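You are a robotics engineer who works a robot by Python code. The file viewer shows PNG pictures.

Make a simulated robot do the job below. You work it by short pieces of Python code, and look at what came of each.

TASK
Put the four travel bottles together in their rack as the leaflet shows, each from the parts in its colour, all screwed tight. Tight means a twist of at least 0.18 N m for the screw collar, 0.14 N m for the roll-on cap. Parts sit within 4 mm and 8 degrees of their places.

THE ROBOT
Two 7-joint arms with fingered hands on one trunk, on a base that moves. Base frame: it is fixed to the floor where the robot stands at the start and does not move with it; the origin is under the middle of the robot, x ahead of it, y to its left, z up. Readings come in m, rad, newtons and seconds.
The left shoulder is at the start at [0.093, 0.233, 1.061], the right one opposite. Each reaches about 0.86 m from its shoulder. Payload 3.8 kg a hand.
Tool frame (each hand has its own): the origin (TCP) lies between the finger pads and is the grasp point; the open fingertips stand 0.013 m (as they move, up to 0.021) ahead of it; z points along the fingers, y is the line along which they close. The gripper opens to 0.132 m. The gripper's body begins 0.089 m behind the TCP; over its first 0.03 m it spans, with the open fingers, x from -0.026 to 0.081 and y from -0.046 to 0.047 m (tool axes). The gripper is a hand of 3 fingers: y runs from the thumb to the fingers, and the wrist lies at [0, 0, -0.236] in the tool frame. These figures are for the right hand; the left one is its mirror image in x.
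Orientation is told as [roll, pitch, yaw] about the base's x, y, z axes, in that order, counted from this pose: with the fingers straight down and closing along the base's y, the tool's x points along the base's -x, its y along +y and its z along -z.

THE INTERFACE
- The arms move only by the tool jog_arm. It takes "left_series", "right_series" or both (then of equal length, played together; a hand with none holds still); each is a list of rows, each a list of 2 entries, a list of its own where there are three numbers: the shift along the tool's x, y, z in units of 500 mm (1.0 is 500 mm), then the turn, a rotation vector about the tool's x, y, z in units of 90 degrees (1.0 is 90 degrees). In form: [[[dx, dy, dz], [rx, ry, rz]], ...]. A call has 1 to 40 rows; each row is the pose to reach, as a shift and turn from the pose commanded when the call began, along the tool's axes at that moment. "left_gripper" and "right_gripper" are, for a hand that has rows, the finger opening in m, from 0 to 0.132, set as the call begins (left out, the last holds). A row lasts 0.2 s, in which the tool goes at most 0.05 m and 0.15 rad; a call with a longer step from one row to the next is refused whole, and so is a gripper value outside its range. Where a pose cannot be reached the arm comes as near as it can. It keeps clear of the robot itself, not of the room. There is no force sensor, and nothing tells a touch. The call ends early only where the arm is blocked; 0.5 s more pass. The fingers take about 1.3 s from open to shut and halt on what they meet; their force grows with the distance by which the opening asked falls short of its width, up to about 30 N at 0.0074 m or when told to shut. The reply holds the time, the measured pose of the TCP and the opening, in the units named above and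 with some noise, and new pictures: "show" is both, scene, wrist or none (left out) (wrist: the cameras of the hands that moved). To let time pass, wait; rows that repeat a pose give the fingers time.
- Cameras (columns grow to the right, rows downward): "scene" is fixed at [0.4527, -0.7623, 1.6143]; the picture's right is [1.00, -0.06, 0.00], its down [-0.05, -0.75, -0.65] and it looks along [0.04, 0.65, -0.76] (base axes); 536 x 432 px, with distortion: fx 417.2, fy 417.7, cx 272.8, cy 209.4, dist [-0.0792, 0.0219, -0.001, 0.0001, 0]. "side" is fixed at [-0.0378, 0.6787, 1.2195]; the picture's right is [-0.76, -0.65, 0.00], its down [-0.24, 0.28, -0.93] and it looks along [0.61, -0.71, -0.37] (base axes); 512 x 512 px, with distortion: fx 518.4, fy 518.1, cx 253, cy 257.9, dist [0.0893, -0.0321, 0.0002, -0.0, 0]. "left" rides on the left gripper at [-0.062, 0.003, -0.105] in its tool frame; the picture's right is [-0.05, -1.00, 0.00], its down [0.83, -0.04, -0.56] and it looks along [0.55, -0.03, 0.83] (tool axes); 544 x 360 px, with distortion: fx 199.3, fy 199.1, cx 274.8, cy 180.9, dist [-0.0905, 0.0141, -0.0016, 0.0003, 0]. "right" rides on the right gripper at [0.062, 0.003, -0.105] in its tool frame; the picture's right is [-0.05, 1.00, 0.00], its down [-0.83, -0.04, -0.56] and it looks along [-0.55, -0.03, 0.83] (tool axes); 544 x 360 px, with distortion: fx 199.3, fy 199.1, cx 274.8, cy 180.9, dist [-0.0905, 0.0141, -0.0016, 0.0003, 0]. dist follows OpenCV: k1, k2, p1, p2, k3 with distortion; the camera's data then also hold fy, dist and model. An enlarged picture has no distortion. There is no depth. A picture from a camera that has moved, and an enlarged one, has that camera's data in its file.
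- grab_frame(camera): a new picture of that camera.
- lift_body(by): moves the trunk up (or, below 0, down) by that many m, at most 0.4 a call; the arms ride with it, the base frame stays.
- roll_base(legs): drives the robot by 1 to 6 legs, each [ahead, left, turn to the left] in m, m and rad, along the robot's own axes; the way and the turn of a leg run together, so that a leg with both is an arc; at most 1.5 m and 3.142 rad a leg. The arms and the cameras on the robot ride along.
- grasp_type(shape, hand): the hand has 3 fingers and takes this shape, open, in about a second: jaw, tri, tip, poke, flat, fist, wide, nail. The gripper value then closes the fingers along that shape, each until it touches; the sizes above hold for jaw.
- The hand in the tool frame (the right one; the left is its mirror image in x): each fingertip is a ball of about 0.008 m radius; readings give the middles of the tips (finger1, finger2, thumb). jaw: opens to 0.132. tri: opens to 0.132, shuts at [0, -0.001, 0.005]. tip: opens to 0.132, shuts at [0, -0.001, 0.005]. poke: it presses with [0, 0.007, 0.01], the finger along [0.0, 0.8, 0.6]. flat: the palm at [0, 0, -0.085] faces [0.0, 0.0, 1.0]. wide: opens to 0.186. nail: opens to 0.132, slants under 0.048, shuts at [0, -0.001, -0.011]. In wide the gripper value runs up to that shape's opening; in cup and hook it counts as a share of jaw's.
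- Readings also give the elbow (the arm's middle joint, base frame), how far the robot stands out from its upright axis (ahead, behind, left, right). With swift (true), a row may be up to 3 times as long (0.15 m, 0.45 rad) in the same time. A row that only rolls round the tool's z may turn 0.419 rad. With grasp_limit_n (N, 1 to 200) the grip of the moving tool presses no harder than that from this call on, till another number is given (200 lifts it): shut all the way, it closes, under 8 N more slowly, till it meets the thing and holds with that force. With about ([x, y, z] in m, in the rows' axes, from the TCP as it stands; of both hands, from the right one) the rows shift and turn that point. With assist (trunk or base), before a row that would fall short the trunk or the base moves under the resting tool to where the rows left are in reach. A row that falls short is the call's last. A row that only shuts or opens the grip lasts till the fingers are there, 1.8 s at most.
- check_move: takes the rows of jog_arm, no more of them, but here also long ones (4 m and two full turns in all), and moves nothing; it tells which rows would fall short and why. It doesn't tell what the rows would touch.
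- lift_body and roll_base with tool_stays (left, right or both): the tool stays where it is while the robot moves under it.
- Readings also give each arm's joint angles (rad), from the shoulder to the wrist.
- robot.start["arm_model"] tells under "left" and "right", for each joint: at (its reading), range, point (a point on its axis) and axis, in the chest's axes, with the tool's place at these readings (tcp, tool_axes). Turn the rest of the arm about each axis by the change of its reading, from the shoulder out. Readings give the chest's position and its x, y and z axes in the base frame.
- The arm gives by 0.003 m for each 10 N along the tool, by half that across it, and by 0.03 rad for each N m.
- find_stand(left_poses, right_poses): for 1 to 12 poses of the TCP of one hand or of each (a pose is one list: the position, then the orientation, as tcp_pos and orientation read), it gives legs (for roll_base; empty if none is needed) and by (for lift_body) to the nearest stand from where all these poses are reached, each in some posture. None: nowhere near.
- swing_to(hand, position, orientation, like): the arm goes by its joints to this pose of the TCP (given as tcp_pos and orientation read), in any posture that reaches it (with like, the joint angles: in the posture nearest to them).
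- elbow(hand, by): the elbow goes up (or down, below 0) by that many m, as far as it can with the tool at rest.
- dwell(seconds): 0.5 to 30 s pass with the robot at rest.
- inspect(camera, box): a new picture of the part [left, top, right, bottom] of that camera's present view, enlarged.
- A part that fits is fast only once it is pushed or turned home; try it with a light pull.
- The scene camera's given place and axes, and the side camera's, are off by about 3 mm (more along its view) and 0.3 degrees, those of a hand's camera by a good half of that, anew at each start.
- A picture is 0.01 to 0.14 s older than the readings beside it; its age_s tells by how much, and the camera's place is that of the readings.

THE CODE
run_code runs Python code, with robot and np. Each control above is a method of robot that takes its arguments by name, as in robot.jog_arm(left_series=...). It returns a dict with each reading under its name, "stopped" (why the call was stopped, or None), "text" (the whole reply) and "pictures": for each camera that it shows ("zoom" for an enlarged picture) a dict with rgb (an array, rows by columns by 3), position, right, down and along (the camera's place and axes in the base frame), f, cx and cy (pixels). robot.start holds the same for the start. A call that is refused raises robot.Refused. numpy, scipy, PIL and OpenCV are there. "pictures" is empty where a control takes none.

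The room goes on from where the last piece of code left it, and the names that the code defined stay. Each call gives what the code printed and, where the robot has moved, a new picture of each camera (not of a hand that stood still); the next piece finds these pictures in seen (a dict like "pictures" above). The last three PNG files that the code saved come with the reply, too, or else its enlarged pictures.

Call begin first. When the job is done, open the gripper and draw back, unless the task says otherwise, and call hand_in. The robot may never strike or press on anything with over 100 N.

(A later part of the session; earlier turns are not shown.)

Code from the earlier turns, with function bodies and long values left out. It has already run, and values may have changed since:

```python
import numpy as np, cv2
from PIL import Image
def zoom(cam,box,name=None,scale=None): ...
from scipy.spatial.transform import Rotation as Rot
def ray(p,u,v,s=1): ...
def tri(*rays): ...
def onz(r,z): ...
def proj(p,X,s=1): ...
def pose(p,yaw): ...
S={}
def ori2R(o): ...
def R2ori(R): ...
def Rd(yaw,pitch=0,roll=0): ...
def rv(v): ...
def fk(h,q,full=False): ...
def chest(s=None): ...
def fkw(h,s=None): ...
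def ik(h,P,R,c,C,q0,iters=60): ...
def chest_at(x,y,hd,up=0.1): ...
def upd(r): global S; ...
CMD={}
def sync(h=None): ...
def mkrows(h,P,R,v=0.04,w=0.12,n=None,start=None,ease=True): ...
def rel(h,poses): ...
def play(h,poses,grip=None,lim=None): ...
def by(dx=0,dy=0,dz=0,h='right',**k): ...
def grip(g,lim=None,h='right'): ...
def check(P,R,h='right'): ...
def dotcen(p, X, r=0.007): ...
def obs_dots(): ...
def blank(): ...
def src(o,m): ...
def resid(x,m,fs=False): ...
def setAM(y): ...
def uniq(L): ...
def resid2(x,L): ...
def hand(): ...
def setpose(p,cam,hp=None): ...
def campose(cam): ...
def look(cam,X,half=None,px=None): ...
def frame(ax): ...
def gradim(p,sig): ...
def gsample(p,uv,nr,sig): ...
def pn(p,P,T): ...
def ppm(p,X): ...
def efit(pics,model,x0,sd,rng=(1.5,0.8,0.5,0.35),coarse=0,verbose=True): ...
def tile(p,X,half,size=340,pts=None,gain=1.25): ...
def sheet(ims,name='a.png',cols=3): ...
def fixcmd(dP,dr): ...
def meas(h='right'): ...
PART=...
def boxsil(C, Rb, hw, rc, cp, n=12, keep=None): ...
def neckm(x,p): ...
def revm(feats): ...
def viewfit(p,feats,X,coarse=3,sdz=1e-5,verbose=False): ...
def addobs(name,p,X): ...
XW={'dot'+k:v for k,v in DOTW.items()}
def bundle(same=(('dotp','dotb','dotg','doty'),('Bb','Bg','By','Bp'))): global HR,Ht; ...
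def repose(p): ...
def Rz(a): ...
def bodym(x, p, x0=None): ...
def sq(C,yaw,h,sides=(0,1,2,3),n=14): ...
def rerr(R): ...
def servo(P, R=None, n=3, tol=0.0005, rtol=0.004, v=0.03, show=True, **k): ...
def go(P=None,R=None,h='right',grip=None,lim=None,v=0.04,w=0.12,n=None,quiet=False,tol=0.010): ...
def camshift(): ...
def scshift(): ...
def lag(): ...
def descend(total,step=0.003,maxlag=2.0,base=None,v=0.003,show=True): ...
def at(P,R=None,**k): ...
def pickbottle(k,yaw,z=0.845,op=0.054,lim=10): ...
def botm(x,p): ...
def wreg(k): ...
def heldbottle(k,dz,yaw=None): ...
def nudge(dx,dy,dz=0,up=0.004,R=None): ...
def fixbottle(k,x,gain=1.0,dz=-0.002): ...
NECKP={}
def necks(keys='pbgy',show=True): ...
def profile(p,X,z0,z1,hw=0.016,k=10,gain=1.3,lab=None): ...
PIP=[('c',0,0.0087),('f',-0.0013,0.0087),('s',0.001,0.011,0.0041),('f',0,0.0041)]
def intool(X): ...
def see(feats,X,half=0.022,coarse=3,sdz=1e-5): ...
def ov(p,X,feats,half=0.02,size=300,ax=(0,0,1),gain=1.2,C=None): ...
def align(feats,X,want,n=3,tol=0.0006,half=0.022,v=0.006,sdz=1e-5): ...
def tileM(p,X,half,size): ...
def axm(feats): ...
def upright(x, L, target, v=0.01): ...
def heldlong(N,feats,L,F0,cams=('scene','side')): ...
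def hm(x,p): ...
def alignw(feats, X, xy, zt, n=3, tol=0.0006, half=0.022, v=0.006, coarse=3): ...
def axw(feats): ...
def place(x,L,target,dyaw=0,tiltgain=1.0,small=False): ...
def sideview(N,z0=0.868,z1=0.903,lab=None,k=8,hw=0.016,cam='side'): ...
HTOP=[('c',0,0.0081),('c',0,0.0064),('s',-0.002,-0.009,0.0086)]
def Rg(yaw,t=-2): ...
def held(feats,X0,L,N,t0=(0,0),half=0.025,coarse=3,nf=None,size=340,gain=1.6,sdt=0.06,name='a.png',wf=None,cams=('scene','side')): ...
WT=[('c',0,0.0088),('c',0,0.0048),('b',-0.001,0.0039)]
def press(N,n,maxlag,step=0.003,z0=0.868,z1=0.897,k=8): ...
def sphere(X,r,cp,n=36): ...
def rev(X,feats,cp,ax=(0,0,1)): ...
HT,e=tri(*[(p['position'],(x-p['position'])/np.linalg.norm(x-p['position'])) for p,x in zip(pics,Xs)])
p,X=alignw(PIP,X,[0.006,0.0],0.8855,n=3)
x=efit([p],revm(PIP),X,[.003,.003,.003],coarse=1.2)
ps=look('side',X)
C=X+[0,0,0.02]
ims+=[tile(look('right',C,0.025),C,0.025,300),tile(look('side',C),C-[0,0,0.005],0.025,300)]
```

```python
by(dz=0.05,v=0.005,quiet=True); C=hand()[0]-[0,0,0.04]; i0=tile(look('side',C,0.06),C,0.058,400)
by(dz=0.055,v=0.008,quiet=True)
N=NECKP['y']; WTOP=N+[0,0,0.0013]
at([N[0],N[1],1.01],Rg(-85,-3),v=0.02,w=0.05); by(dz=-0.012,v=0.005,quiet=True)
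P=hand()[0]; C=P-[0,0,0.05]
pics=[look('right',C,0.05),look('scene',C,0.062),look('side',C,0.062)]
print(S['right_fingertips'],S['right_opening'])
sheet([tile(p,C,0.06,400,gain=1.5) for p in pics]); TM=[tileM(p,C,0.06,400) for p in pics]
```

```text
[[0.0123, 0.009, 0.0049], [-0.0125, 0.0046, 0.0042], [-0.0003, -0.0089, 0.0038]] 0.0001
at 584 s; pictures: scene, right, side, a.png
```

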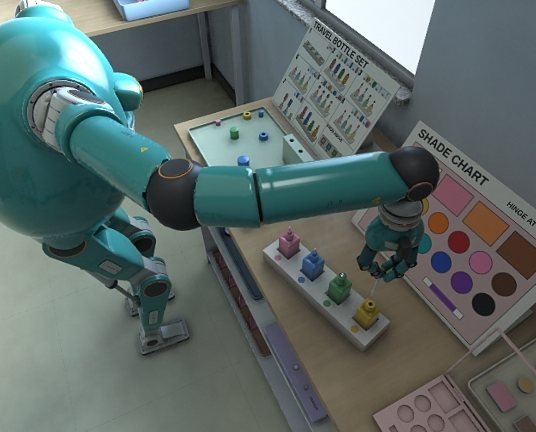

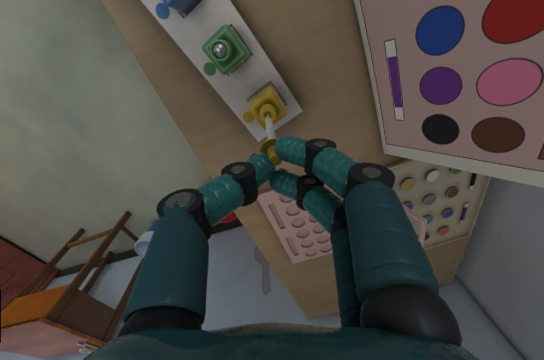

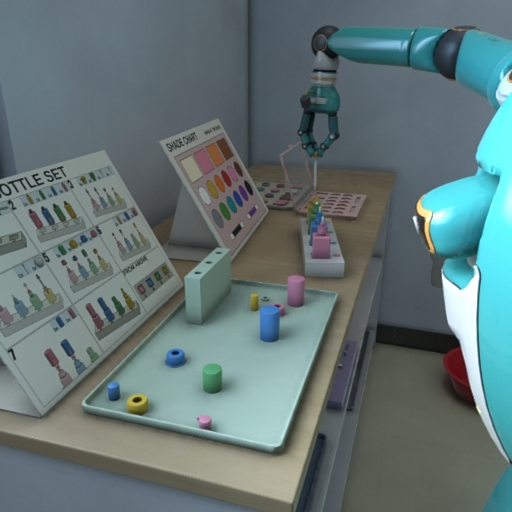

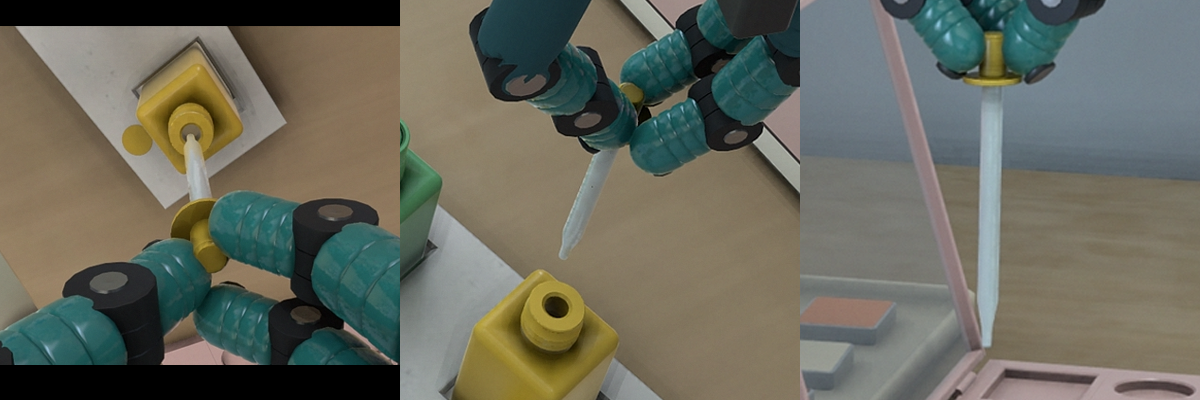

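```python
tip,e=tri(TM[1](163,256),TM[2](186,345)); top,e2=tri(TM[1](229,92),TM[2](194,33))
ax=(top-tip)/np.linalg.norm(top-tip); print(tip,e,top,e2,np.linalg.norm(top-tip),np.degrees(np.arccos(ax[2])))
LQ=np.linalg.norm(top-tip)-0.0127
PIPL=[('s',-0.012,-0.036,0.0031),('s',-0.038,-0.066,0.0031),('f',-0.0013,0.0087)]
x=efit(pics[1:],axm(PIPL),np.r_[tip+ax*LQ,ax[:2]/ax[2]],[.001,.001,.001,.02,.02])
pw=[look(c_,WTOP) for c_ in ['scene','side']]
Xs=[viewfit(p,WT,WTOP,2.4,verbose=True) for p in pw]; WTOP,e=tri(*[(p['position'],(x_-p['position'])/np.linalg.norm(x_-p['position'])) for p,x_ in zip(pw,Xs)]); print((WTOP-N)*1000,e)
e,dR=upright(x,LQ,WTOP+[0,0,0.008]); print(e)
go(CMD['right'][0]+e+[0,0,0.004],dR@CMD['right'][1],v=0.01,w=0.05,quiet=True); by(dz=-0.004,quiet=True)
x=heldlong(WTOP,PIPL,LQ,WTOP+[0,0,0.008+LQ])
```

```text
[ 0.6681 -0.3842  0.9021] [0.0004, 0.0004] [ 0.6701 -0.3837  0.9958] [0.0005, 0.0005] 0.09370538355041613 1.267969825008296
fit [ 670.07 -383.12  983.39   22.54    4.59] inl [0.69, 1.0]
fit [ 669.03 -388.9   878.61] inl [0.84]
fit [ 669.64 -389.92  878.61] inl [0.68]
[0.0674 0.111  1.5748] [0.0, 0.0]
[-0.0014 -0.006  -0.0155]
fit [ 668.73 -388.48  969.73   -0.49   -2.42] inl [0.59, 0.99]
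tip-neck [-0.2  0.7  9.8] ref-neck [-0.3  0.5 90.8] [[0.0123, 0.009, 0.0049], [-0.0125, 0.0046, 0.0042], [-0.0003, -0.0089, 0.0038]]
at 585 s; pictures: scene, right, side, a.png
```

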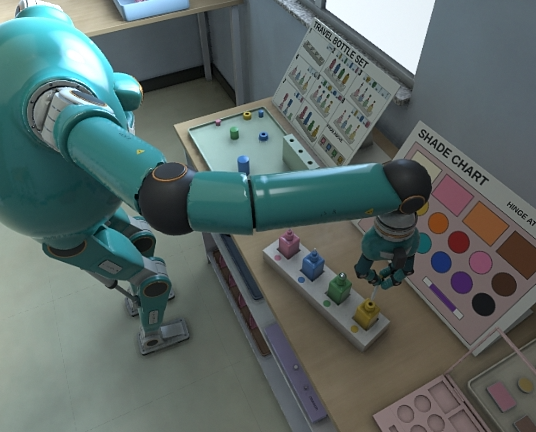

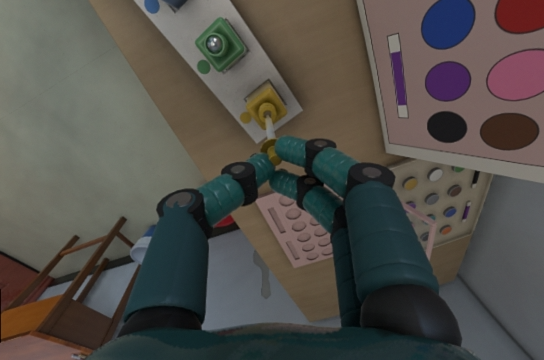

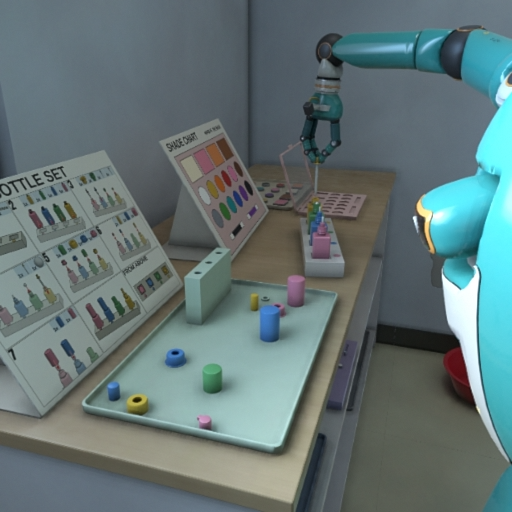

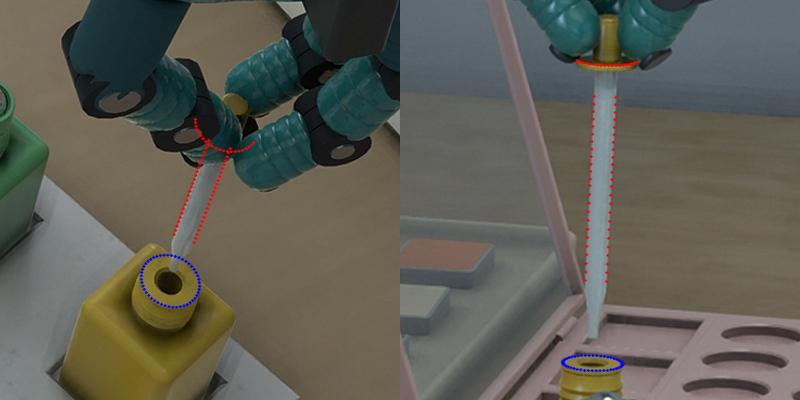

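```python
by(0.0002,-0.0006,0,quiet=True); by(dz=-0.025,v=0.003,quiet=True); print(lag())
ims=[sideview(WTOP,0.868,0.903,lab='25')]
descend(0.061,0.01,2.5,base=np.array([0,0,0.3]),v=0.004)
ims.append(sideview(WTOP,0.868,0.903,lab='86'))
descend(0.003,0.003,2.5,base=np.array([0,0,0.3]),v=0.002)
ims.append(sideview(WTOP,0.868,0.903,lab='89')); sheet(ims)
```

```text
[ 0.5694  0.1357 -1.8069]
10.0:[ 1.1 -0.6 -1.6] 20.0:[-0.1 -1.4 -2.8] 30.0:[ 0.1 -1.7 -2.4] 40.0:[ 0.5 -1.1 -2.2] 50.0:[ 0.7  0.1 -1.7] 60.0:[ 0.6 -1.  -3.5] 61.0:[ 0.3 -0.5 -3.2]
3.0:[ 0.7 -1.3 -0.7]
at 597 s; pictures: scene, right, side, a.png
```

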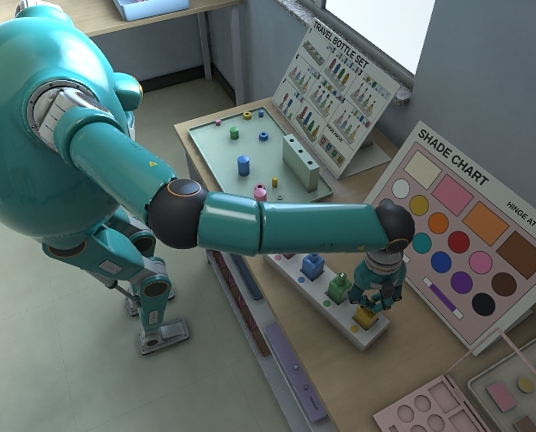

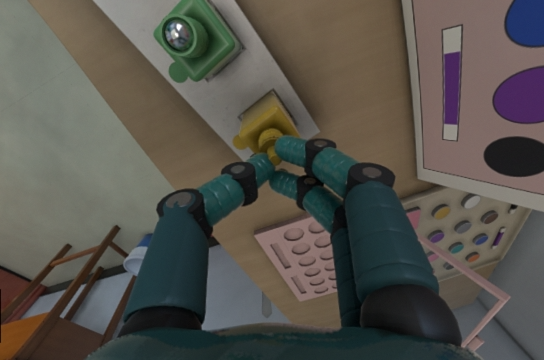

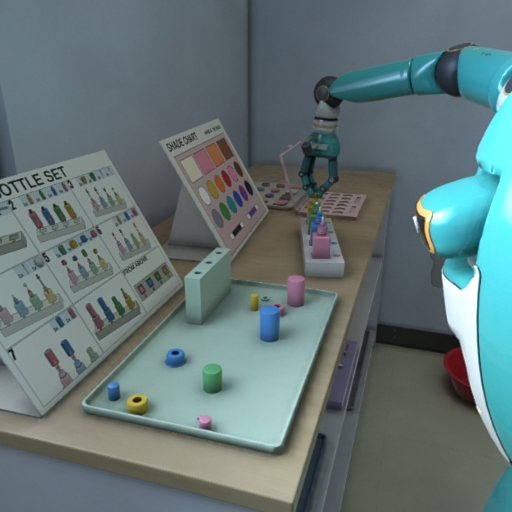

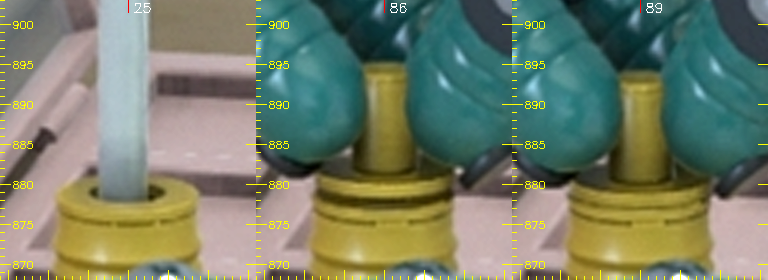

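```python
grip(0.024); by(dz=0.025,v=0.005,quiet=True); by(dz=0.04,quiet=True)
COLY=[('c',0,0.0061),('c',0,0.0123),('s',-0.003,-0.014,0.0135),('f',-0.015,0.0135)]
X=np.r_[PART['coly'][:2],0.7983]
at([0.5,0.0,0.95],Rg(22),grip=0.04)
ims=[sideview(WTOP,0.868,0.903,k=8)]
print(check([X[0],X[1],0.80],Rg(135)))
at([X[0],X[1],0.93],Rg(135)); at([X[0],X[1],0.85],v=0.02); print(S['right_joint angles'])
p,X=see(COLY,X,coarse=5)
def dimfit(p,X):
    m=lambda x,p: rev(x[:3],[('c',0,x[3]),('c',0,x[4]),('s',-0.003,-0.014,x[5]),('f',x[6],x[5])],p['position'])
    return efit(p,m,np.r_[X,0.0061,0.0123,0.0135,-0.015],[.002,.002,1e-4,.0005,.0005,.0005,.001])
dimfit([p],X)
sheet([cv2.resize(ims[0],(300,300)),ov(p,X,COLY,0.025),tile(look('right',X,0.07),X,0.07,300)])
```

```text
open 0.0222 [[0.0114, 0.0194, 0.0061], [-0.0117, 0.0194, 0.0056], [-0.0002, -0.0215, 0.0045]]
every row is in reach
right fingertips at the last pose, as now bent (base frame): [[0.431, 0.318, 0.794], [0.414, 0.335, 0.795], [0.463, 0.367, 0.793]]
[1.703, 0.113, -1.215, 0.86, 1.389, -1.548, -2.456]
fit [441.84 346.47 798.3 ] inl [0.85]
  in tool [ 0.6 -2.1 49.4]
fit [441.9  346.41 798.3    6.07  12.09  13.38 -15.27] inl [0.87]
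at 611 s; pictures: scene, right, side, a.png
```

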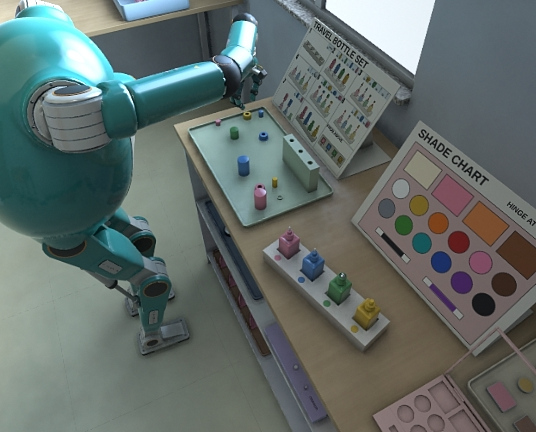

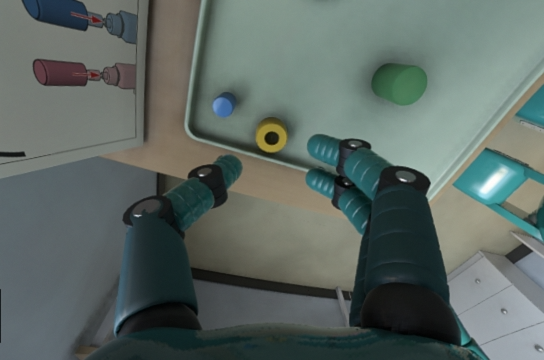

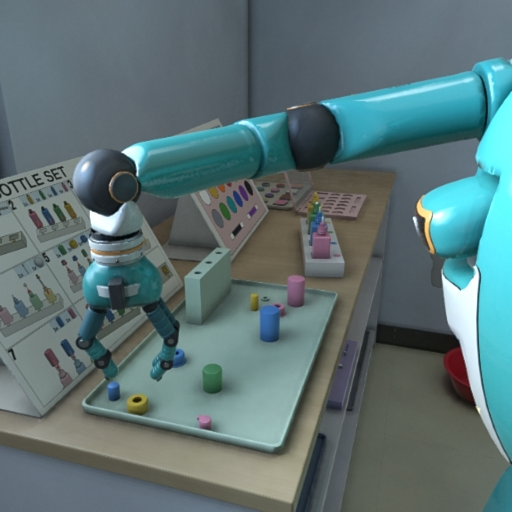

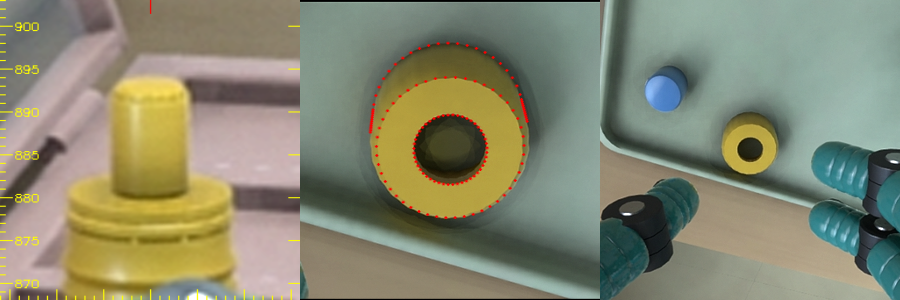

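```python
T1=tileM(look('right',X,0.07),X,0.07,300); nl=np.array([-0.3905,0.9206,0])
print([((onz(T1(*uv),0.7935)-X)@nl*1000).round(1) for uv in [(150,190),(60,166),(200,203)]])
COLY=[('c',0,0.0061),('c',0,0.0121),('s',-0.003,-0.014,0.0134),('f',-0.0153,0.0134)]
go(R=Rg(128),grip=0.036,quiet=True)
p,X=alignw(COLY,X,[0,0.0013],0.812,n=1,v=0.01)
p,X=alignw(COLY,X,[0,0.0013],0.7985,n=2)
x=efit([p],revm(COLY),X,[.003,.003,.003],coarse=1.2); print(intool(x),S['right_fingertips'],lag())
ims=[ov(p,X,COLY,0.035,340),ov(look('side',X,0.035),X,COLY,0.035,340)]
sheet(ims)
```

```text
[np.float64(22.3), np.float64(23.4), np.float64(21.4)]
fit [441.57 346.95 798.3 ] inl [0.88]
  in tool [ 0.7 -2.1 48.8]
   e [  1.7   0.4 -35.9]
fit [442.19 346.22 798.3 ] inl [0.93]
  in tool [-0.7  1.3 13.9]
   e [-0.8  0.2 -1.2]
fit [442.18 346.26 798.29] inl [0.95]
  in tool [-0.7  1.2 13.9]
   e [ -0.8   0.3 -14.7]
fit [442.73 346.04 798.29] inl [0.96]
  in tool [-0.4  1.6 -0.5]
   e [-0.4  0.1 -0.3]
fit [442.61 346.2  797.92] inl [0.97]
[-0.0006  0.0015 -0.0001] [[0.0122, 0.026, 0.005], [-0.0122, 0.0259, 0.0058], [0.0001, -0.0267, 0.0041]] [ 1.0315 -1.294  -1.5584]
at 616 s; pictures: scene, right, side, a.png
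```

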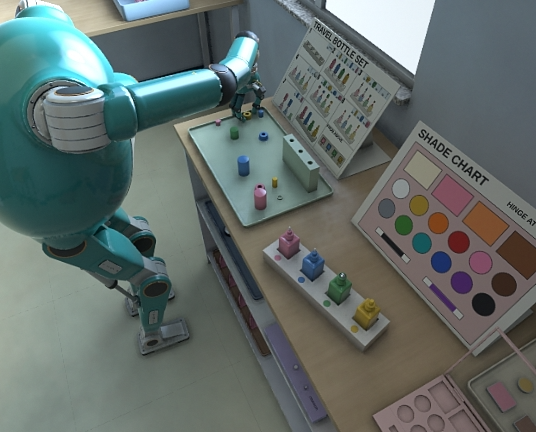

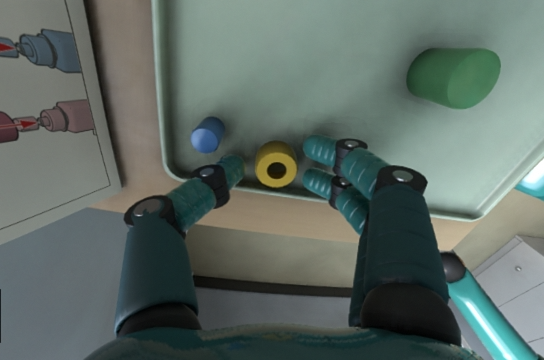

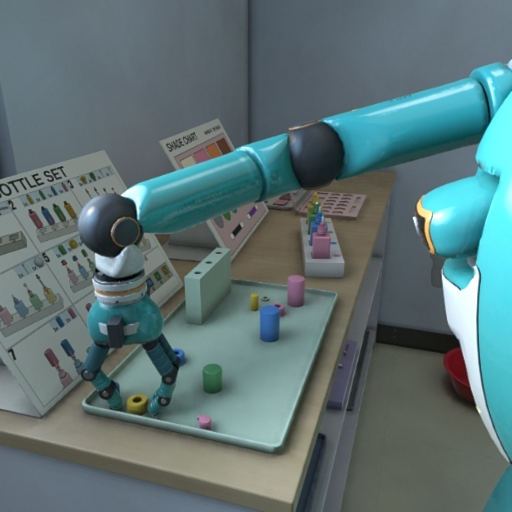

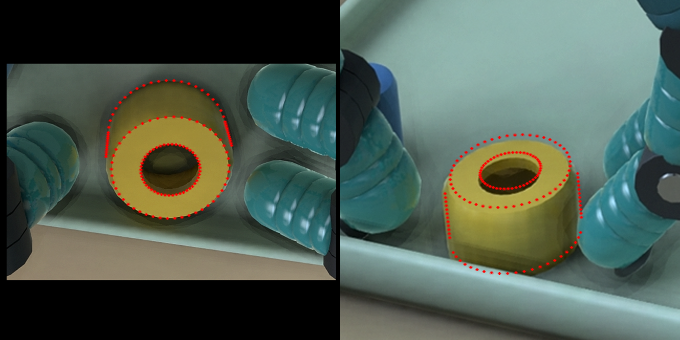

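```python
grip(0.0,10); by(dz=0.015,v=0.004,quiet=True); by(dz=0.125,v=0.025,quiet=True)
N=NECKP['y']
at([0.52,0.0,0.95],Rg(20)); at([N[0],N[1],0.95],Rg(-85)); at([N[0],N[1],0.914],v=0.008)
P,R=hand(); X0=P+R@np.array([0,0.0015,0.0])
pn_=look('side',N)
x=held(COLY,X0,0.0153,N,size=400,half=0.03,sdt=0.04)
```

```text
open 0.0201 [[0.013, 0.0143, 0.0048], [-0.0119, 0.0167, 0.0043], [0.0011, -0.0189, 0.0036]]
fit [ 670.72 -389.31  913.32   -5.92    6.46] inl [0.83, 0.77]
fit [ 669.92 -390.19  914.35   -5.54   -0.52] inl [0.82]
fit [ 670.73 -389.31  913.31   -5.44    2.17   -0.82   -0.89    1.02] inl [0.82, 0.83, 0.75]
  bottom-target [ 1.9 -0.2 20.7] top-target [ 1.8 -0.2 36. ] tilt [-0.3  0.1] intool [-0.4  0.8 -0.5]
at 631 s; pictures: scene, right, side, a.png
```

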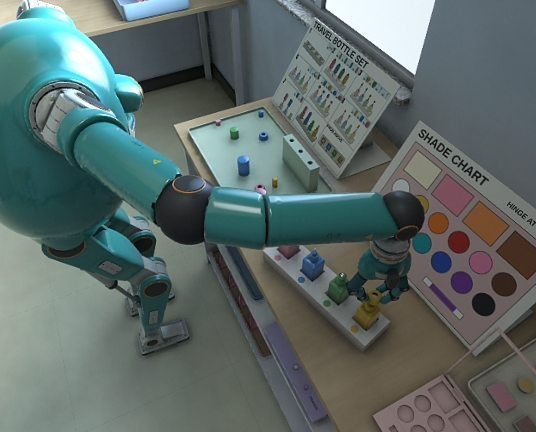

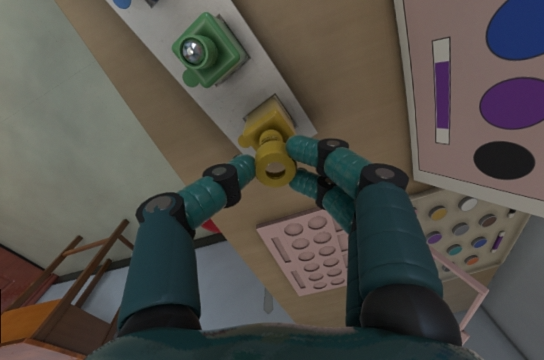

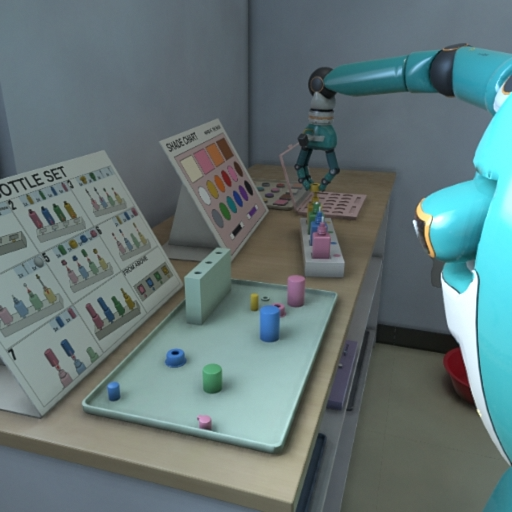

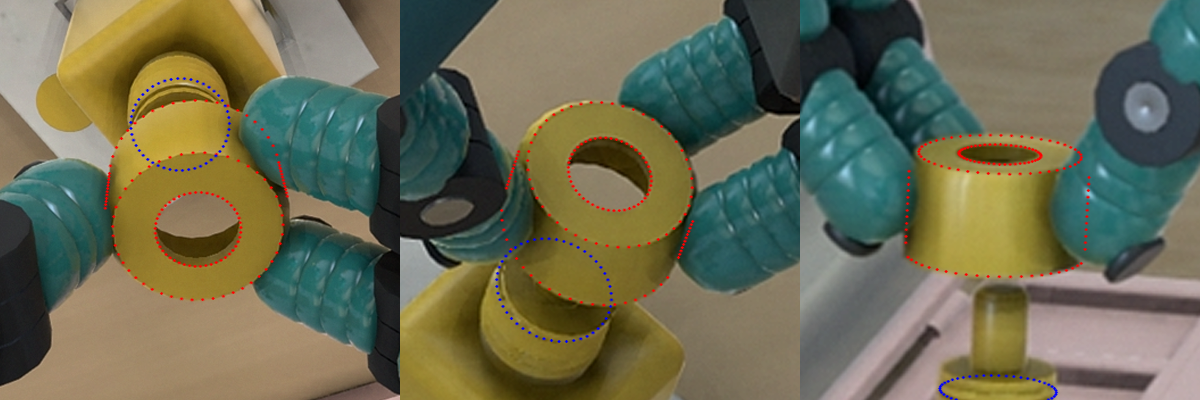

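```python
place(x,0.0153,N+[0,0,0.0055],tiltgain=0.5)
x=held(COLY,N+[0,0,0.0208],0.0153,N,size=300,half=0.028,sdt=0.03)
e=(N-x[:3])[:2]
if np.linalg.norm(e)>0.0005: nudge(e[0],e[1],0,up=0.003)
b0=lag(); print(b0); ims=[]
for i in range(8):
    by(dz=-0.002,v=0.001,quiet=True); l=lag()-b0; print(l.round(1),end=' ')
    if i>=2: ims.append(sideview(N,0.858,0.900,lab='%d %.1f'%(2*i+2,l[2]),k=6,hw=0.018))
    if l[2]>2.3: break
sheet(ims,'b.png',cols=6)
```

```text
fit [ 668.34 -389.01  899.58   -8.22    6.56] inl [0.8, 0.82]
fit [ 667.17 -389.58  899.61  -10.68    0.63] inl [0.85]
fit [ 668.33 -389.    899.58  -10.61    2.83   -1.15   -0.6    -0.01] inl [0.87, 0.81, 0.82]
  bottom-target [-0.4  0.1  7. ] top-target [-0.6  0.1 22.3] tilt [-0.6  0.2] intool [-0.5  0.7 -0.4]
[ 0.0183 -1.2208 -0.2811]
[-0.7  0.9  0.1] [0.  0.1 0.2] [-0.5 -0.8 -1.1] [-0.7 -0.6  0.9] [-0.8  0.1  0.7] [-0.4  0.8  1.1] [-0.9  0.4  0.2] [-0.2  0.8  1.1]
at 644 s; pictures: scene, right, side, a.png, b.png
```

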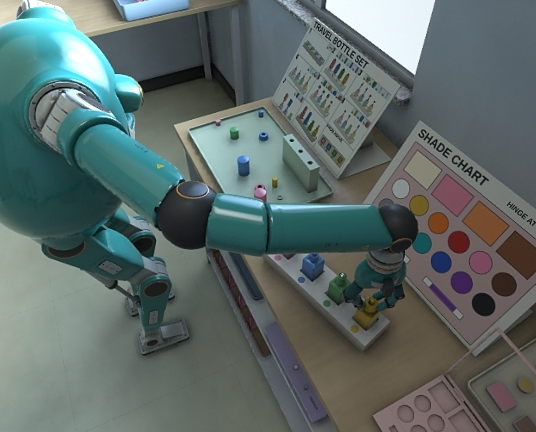

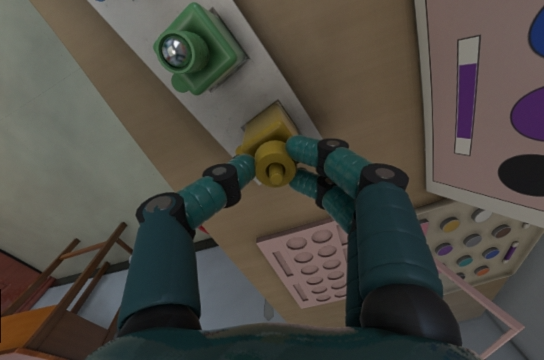

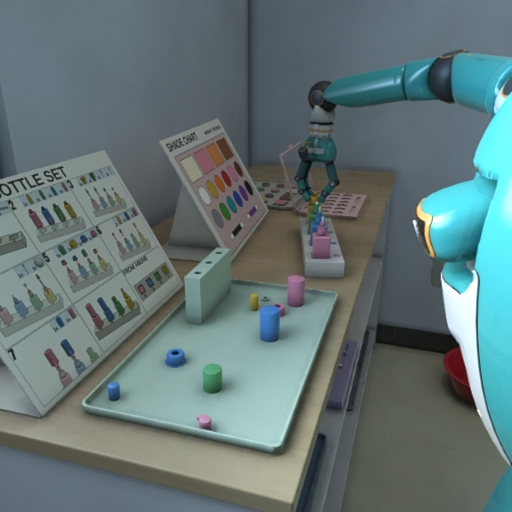

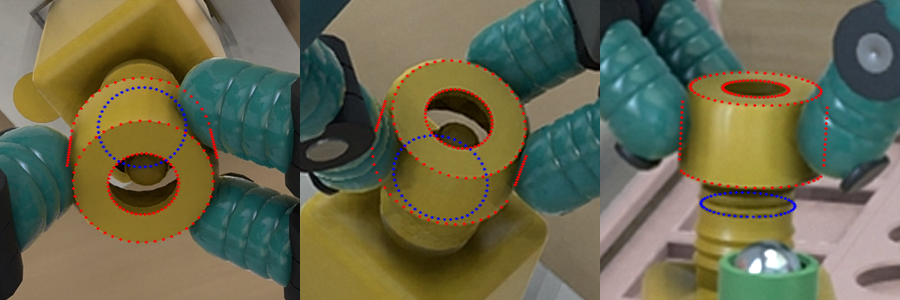

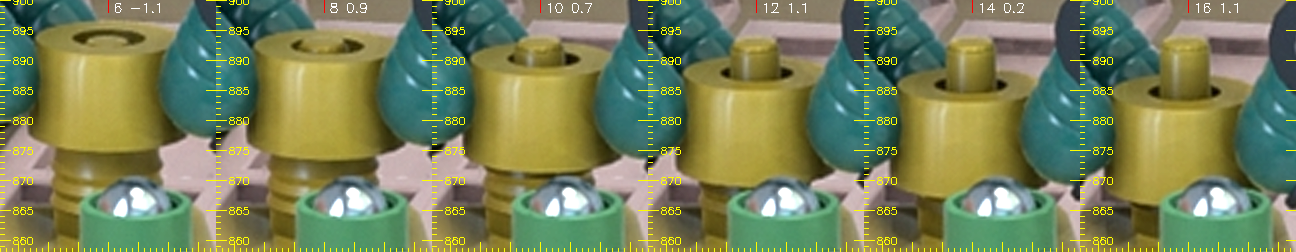

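```python
def yawlag():
    a=Rot.from_matrix(hand()[1]@CMD['right'][1].T).as_rotvec()[2]; b=Rot.from_matrix(ori2R(S['right_orientation'])@CMD['right'][1].T).as_rotvec()[2]
    return (0.65*a+0.35*b)*1000
def turn(deg,dz=0,off=(0,0.001,0),w=0.12,tol=0.012):
    P,R=CMD['right']; A=P+R@np.array(off); n=max(1,int(np.ceil(abs(np.radians(deg))/w))); poses=[]
    for k in np.arange(1,n+1)/n:
        Q=Rz(np.radians(deg)*k); poses.append((A+Q@(P-A)+[0,0,dz*k],Q@R))
    r=play('right',poses)
    if any('out of reach' in k for k in r): print([(k,r[k]) for k in r if 'reach' in k]); sync('right'); raise RuntimeError('short')
def cyaw(): return np.degrees(R2ori(CMD['right'][1])[2])
def rackmove(keys='py'):
    o=[]
    for k in keys:
        q=dotcen(look('scene',XW['dot'+k]),XW['dot'+k],0.0078); o.append(None if q is None else ((q[1]-XW['dot'+k])*1000).round(1)[:2])
    return o
by(dz=-0.0015,quiet=True); print(lag()-b0,yawlag())
ims=[]
for i in range(6):
    turn(-26,-0.0002,off=(-0.0005,0.0007,0)); l=lag()-b0
    print(round(cyaw()),'lag',l.round(1),'yawlag %.1f'%yawlag(),'q7',S['right_joint angles'][6],S['right_fingertips'])
    ims.append(sideview(N,0.858,0.900,lab='%d'%cyaw(),k=6,hw=0.018))
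    if yawlag()>14: break
print(rackmove()); sheet(ims,cols=6)
```

```text
[-0.2707  1.277   1.9037] 0.3841306853704863
-111 lag [0.4 0.6 2.3] yawlag 6.1 q7 0.461 [[0.0121, 0.0144, 0.0051], [-0.012, 0.0165, 0.0056], [-0.0004, -0.0188, 0.004]]
-137 lag [0.9 1.  1.5] yawlag 1.8 q7 0.92 [[0.0121, 0.0144, 0.0051], [-0.012, 0.0165, 0.0056], [-0.0002, -0.0191, 0.0031]]
-163 lag [0.9 1.1 1.4] yawlag 1.9 q7 1.368 [[0.0121, 0.0144, 0.0051], [-0.012, 0.0165, 0.0056], [-0.0002, -0.0191, 0.0031]]
171 lag [0.4 0.9 1. ] yawlag 1.2 q7 1.81 [[0.0121, 0.0144, 0.0051], [-0.012, 0.0165, 0.0056], [-0.0002, -0.0191, 0.0031]]
145 lag [0.7 1.1 1.6] yawlag 1.3 q7 2.25 [[0.0121, 0.0144, 0.0051], [-0.012, 0.0165, 0.0056], [-0.0002, -0.0191, 0.0031]]
119 lag [0.9 0.8 1.7] yawlag 1.7 q7 2.681 [[0.0121, 0.0144, 0.0051], [-0.012, 0.0165, 0.0056], [-0.0002, -0.0191, 0.0031]]
[array([0., 0.]), array([0., 0.])]
at 651 s; pictures: scene, right, side, a.png
```

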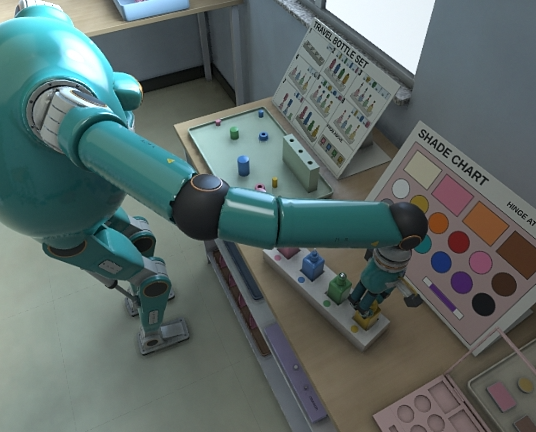

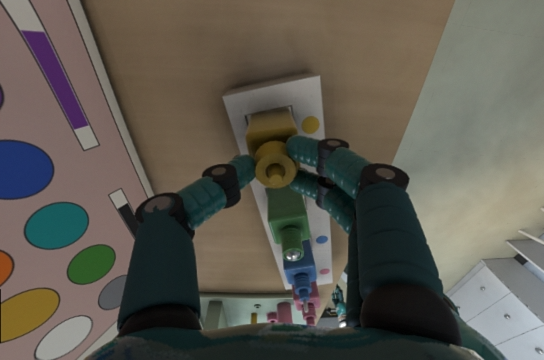

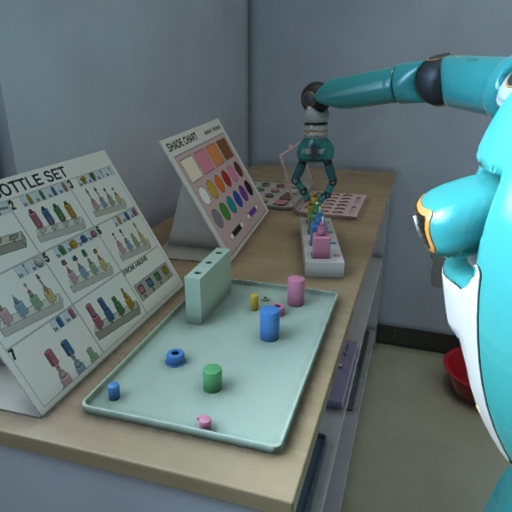

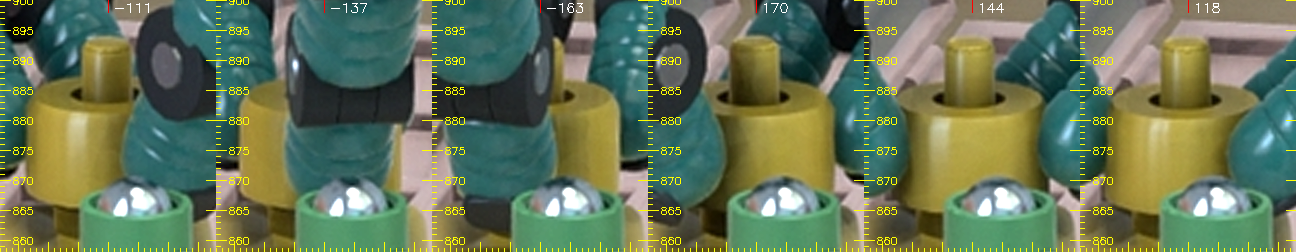

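```python
by(dz=0.0012,quiet=True); grip(0.038)
turn(290,0,off=(-0.0005,0.0007,0),w=0.14); print(cyaw(),S['right_joint angles'])
Xc=N+[0,0,0.0061]
p=look('right',Xc,0.022); x=efit([p],revm(COLY[:3]),Xc,[.003,.003,.002],coarse=3); print(intool(x)); 
yl0=yawlag(); print(yl0,lag())
grip(0.0,15); by(dz=-0.001,quiet=True); ims=[]
def screwsteps(n,deg,dz,stop=99,show=True):
    for i in range(n):
        turn(-deg,dz,off=(-0.0003,0.001,0)); l=lag()
        print(round(cyaw()),'lag',l.round(1),'yawlag %.1f'%yawlag(),'q7',S['right_joint angles'][6],rackmove('py'))
        if show: ims.append(tile(look('right',Xc,0.03),Xc,0.03,200,gain=1.6))
        if yawlag()>stop: break
screwsteps(10,20,-0.00015,stop=12)
sheet(ims,cols=5)
```

```text
open 0.0386 [[0.0124, 0.0268, 0.0045], [-0.0128, 0.0273, 0.0052], [0.0003, -0.0279, 0.0043]]
48.999901162199095 [1.018, 1.482, -0.873, 0.862, 1.696, -1.475, -2.414]
fit [ 668.9  -389.92  883.43] inl [0.82]
[-0.0006  0.001  -0.0016]
3.737211492429165 [ 0.7799 -0.5772 -0.0545]
open 0.0204 [[0.0119, 0.0158, 0.005], [-0.012, 0.0181, 0.0044], [0.0003, -0.018, 0.0049]]
29 lag [ 1.  -1.2 -0.4] yawlag -0.6 q7 -2.056 [None, array([ 0., -0.])]
9 lag [ 0.8 -1.  -0.6] yawlag -0.3 q7 -1.7 [None, array([0., 0.])]
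-11 lag [ 0.6  0.  -0. ] yawlag 2.6 q7 -1.342 [None, array([0., 0.])]
-31 lag [ 0.2  0.5 -0.6] yawlag 3.0 q7 -0.979 [None, array([ 0., -0.])]
-51 lag [ 0.2  0.4 -0.2] yawlag 5.6 q7 -0.62 [None, array([0., 0.])]
-71 lag [ 0.7  0.9 -0.9] yawlag 6.9 q7 -0.264 [array([ 0. , -0.2]), array([0., 0.])]
-91 lag [ 0.8  1.6 -0.9] yawlag 2.2 q7 0.105 [array([0. , 0.1]), array([ 0., -0.])]
-111 lag [1.8 1.7 0.1] yawlag 2.5 q7 0.468 [array([0.1, 0. ]), array([ 0., -0.])]
-131 lag [ 1.6 -1.3  0.4] yawlag 4.7 q7 0.81 [array([0., 0.]), array([ 0., -0.])]
-151 lag [3.6 0.8 1.1] yawlag -1.5 q7 1.171 [array([-0.,  0.]), array([-0.5, -0.3])]
at 673 s; pictures: scene, right, side, a.png
```

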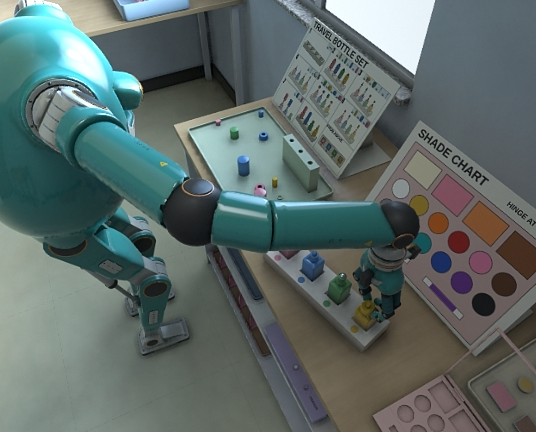

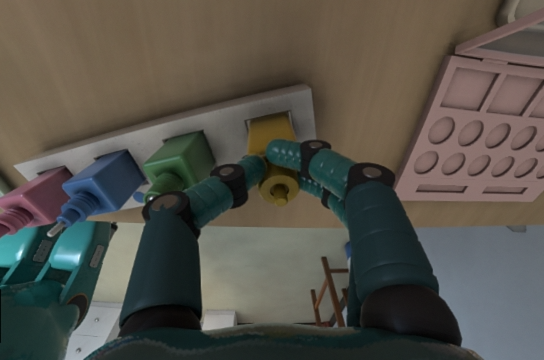

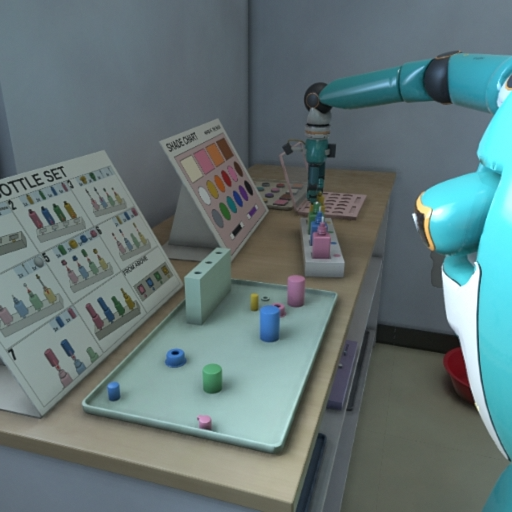

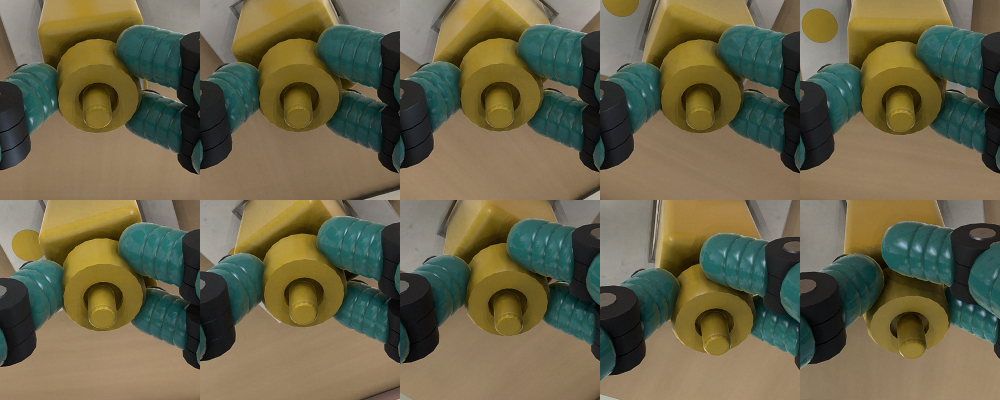

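```python
grip(0.04); by(dz=0.03,v=0.006,quiet=True); print(cyaw(),lag())
def top3(feats,X,coarse=2.4,cams=('scene','side'),sdt=0.02):
    pics=[look(c_,X) for c_ in cams]
    x=efit(pics,axm(feats),np.r_[X,0,0],[.002,.002,.002,sdt,sdt],coarse=coarse); return x,pics
go(R=Rg(-85),quiet=True)
x,pics=top3(COLY,N+[0,0,0.005]); print((x[:3]-N)*1000,rackmove('pbgy'))
sheet([ov(p,x[:3],COLY,0.025,340,gain=1.6) for p in pics]+[tile(look('right',x[:3],0.02),x[:3],0.025,340,gain=1.8)])
```

```text
open 0.0406 [[0.0119, 0.0286, 0.0051], [-0.0124, 0.0292, 0.0062], [0.0006, -0.0291, 0.0038]]
-151.0000988378009 [ 0.5237 -0.8075 -0.7588]
fit [ 669.72 -388.89  882.34   -8.06   -1.7 ] inl [0.81, 0.82]
[0.8005 0.2353 5.0304] [array([-0. ,  0.1]), array([-0.1,  0. ]), array([-0.3, -0.2]), array([-0.5, -0.3])]
at 679 s; pictures: scene, right, side, a.png
```

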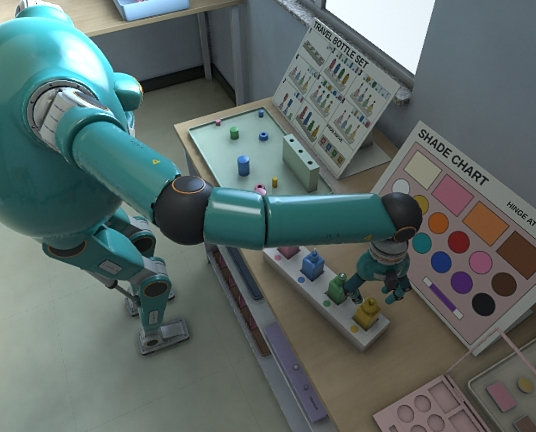

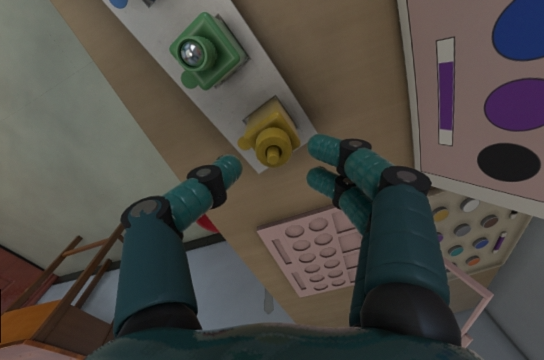

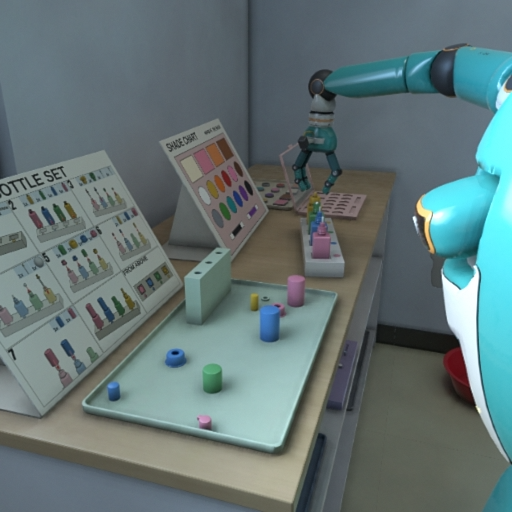

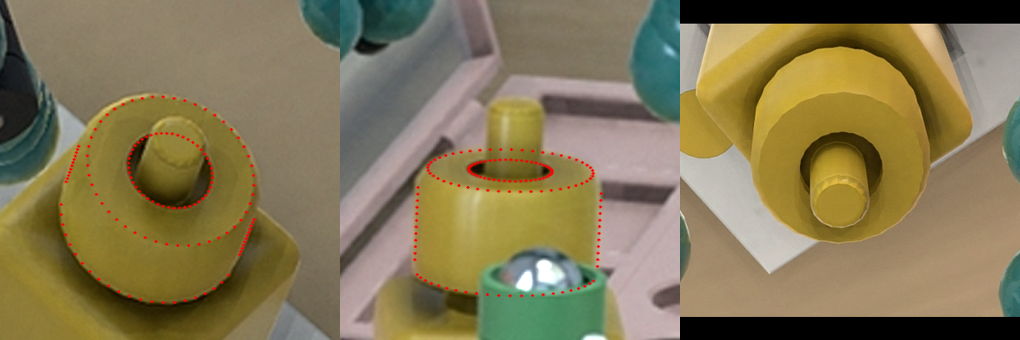

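```python
Xc=x[:3].copy()
go(R=Rd(-30),quiet=True)
p,X=alignw(COLY[:3],Xc,[0.001,0.001],0.8815,n=2)
def unwrap(p,X,r=0.0134,ztop=0.0,zs=(-0.014,-0.002),rs=(0.0112,0.0135)):
    # strip over the angle (tool frame), side wall then top rim
    P,R=p['hand']; a0=np.arctan2(R[1,0],R[0,0]); t=a0+np.radians(np.linspace(-60,60,480))
    rows=[(r,z) for z in np.linspace(zs[0],zs[1],24)]+[(rr,ztop) for rr in np.linspace(rs[1],rs[0],24)]
    W=np.array([[X+np.array([rr*np.cos(a),rr*np.sin(a),z]) for a in t] for rr,z in rows]); uv=proj(p,W.reshape(-1,3)).astype(np.float32).reshape(len(rows),len(t),2)
    g=cv2.remap(p['rgb'],uv[...,0],uv[...,1],cv2.INTER_CUBIC).astype(np.float32).sum(2); g=g-cv2.GaussianBlur(g,(0,0),sigmaX=40,sigmaY=0.1)
    return np.dstack([np.clip(128+g*6,0,255).astype(np.uint8)]*3)
def q7lag():
    return yawlag()
turn(-6,off=(0.001,0.001,0)); print('free',yawlag(),S['right_joint angles'])
turn(-3,off=(0.001,0.001,0)); print('free',yawlag(),S['right_joint angles'])
grip(0.0,25); rows=[]
for i in range(7):
    if i: turn(-3,off=(0.001,0.001,0))
    p=look('right',X,0.022); xx=efit([p],revm(COLY[:2]),X,[.003,.003,1e-5],coarse=2.4,verbose=False); X=xx
    print(round(cyaw()),'yawlag %.1f'%yawlag(),'lag',lag().round(1),S['right_joint angles'],'intool',(intool(xx)*1000).round(1),[t[1] for t in S['right_fingertips']],rackmove('y'))
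    rows+=[unwrap(p,xx),np.zeros((3,480,3),np.uint8)]
grip(0.04)
Image.fromarray(cv2.resize(np.vstack(rows),None,fx=1.6,fy=1.6)).save('a.png')
```

```text
fit [ 668.26 -388.45  882.34] inl [0.82]
  in tool [-0.6 -0.6 25.2]
   e [  0.7  -2.2 -26.3]
fit [ 669.44 -389.12  882.34] inl [0.86]
  in tool [ 1.3  2.5 -0.8]
   e [ 0.4  1.4 -0.6]
fit [ 670.18 -389.06  882.34] inl [0.85]
  in tool [ 1.2 -0.3 -0.4]
   e [-0.8 -1.  -0.6]
free 2.067608985278244 [1.025, 1.527, -0.955, 0.948, 1.737, -1.4, -0.88]
free 2.345902727446044 [1.025, 1.527, -0.955, 0.948, 1.735, -1.4, -0.827]
open 0.0178 [[0.0115, 0.0172, 0.0048], [-0.0126, 0.0173, 0.0045], [0.0004, -0.0169, 0.0037]]
-39 yawlag 2.0 lag [-0.1 -0.  -0.8] [1.023, 1.527, -0.955, 0.948, 1.735, -1.4, -0.827] intool [ 0.1  1.6 -1.7] [0.0172, 0.0173, -0.0169] [array([-0.5, -0.3])]
-42 yawlag 4.0 lag [ 0.2  0.2 -0.5] [1.023, 1.527, -0.953, 0.948, 1.735, -1.4, -0.778] intool [-0.8  2.6 -1. ] [0.0162, 0.0173, -0.0166] [array([-0.5, -0.3])]
-45 yawlag 6.1 lag [ 0.2  0.2 -0.5] [1.023, 1.527, -0.953, 0.948, 1.735, -1.4, -0.726] intool [-0.9  2.5 -0.9] [0.0162, 0.0173, -0.0166] [array([-0.5, -0.3])]
-48 yawlag 4.8 lag [-0.1  0.4 -0.6] [1.021, 1.527, -0.951, 0.949, 1.735, -1.4, -0.672] intool [-0.6  2.4 -1.2] [0.0162, 0.0173, -0.0166] [array([-0.5, -0.3])]
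-51 yawlag 8.2 lag [ 0.4 -0.7 -0.9] [1.019, 1.531, -0.949, 0.953, 1.735, -1.4, -0.623] intool [-1.1  2.3 -0.3] [0.0162, 0.0173, -0.0166] [array([-0.5, -0.3])]
-54 yawlag 7.2 lag [ 0.  -0.4 -1.5] [1.019, 1.527, -0.949, 0.948, 1.737, -1.403, -0.572] intool [-0.5  2.1 -1.4] [0.0162, 0.0173, -0.017] [array([-0.5, -0.3])]
-57 yawlag 6.2 lag [ 0.1 -0.4 -1.4] [1.019, 1.527, -0.948, 0.948, 1.735, -1.403, -0.518] intool [-0.9  1.9 -1.1] [0.0146, 0.0173, -0.017] [array([-0.5, -0.3])]
open 0.0405 [[0.0122, 0.0279, 0.0053], [-0.0123, 0.029, 0.0048], [-0.0003, -0.0294, 0.003]]
at 692 s; pictures: scene, right, side, a.png
```

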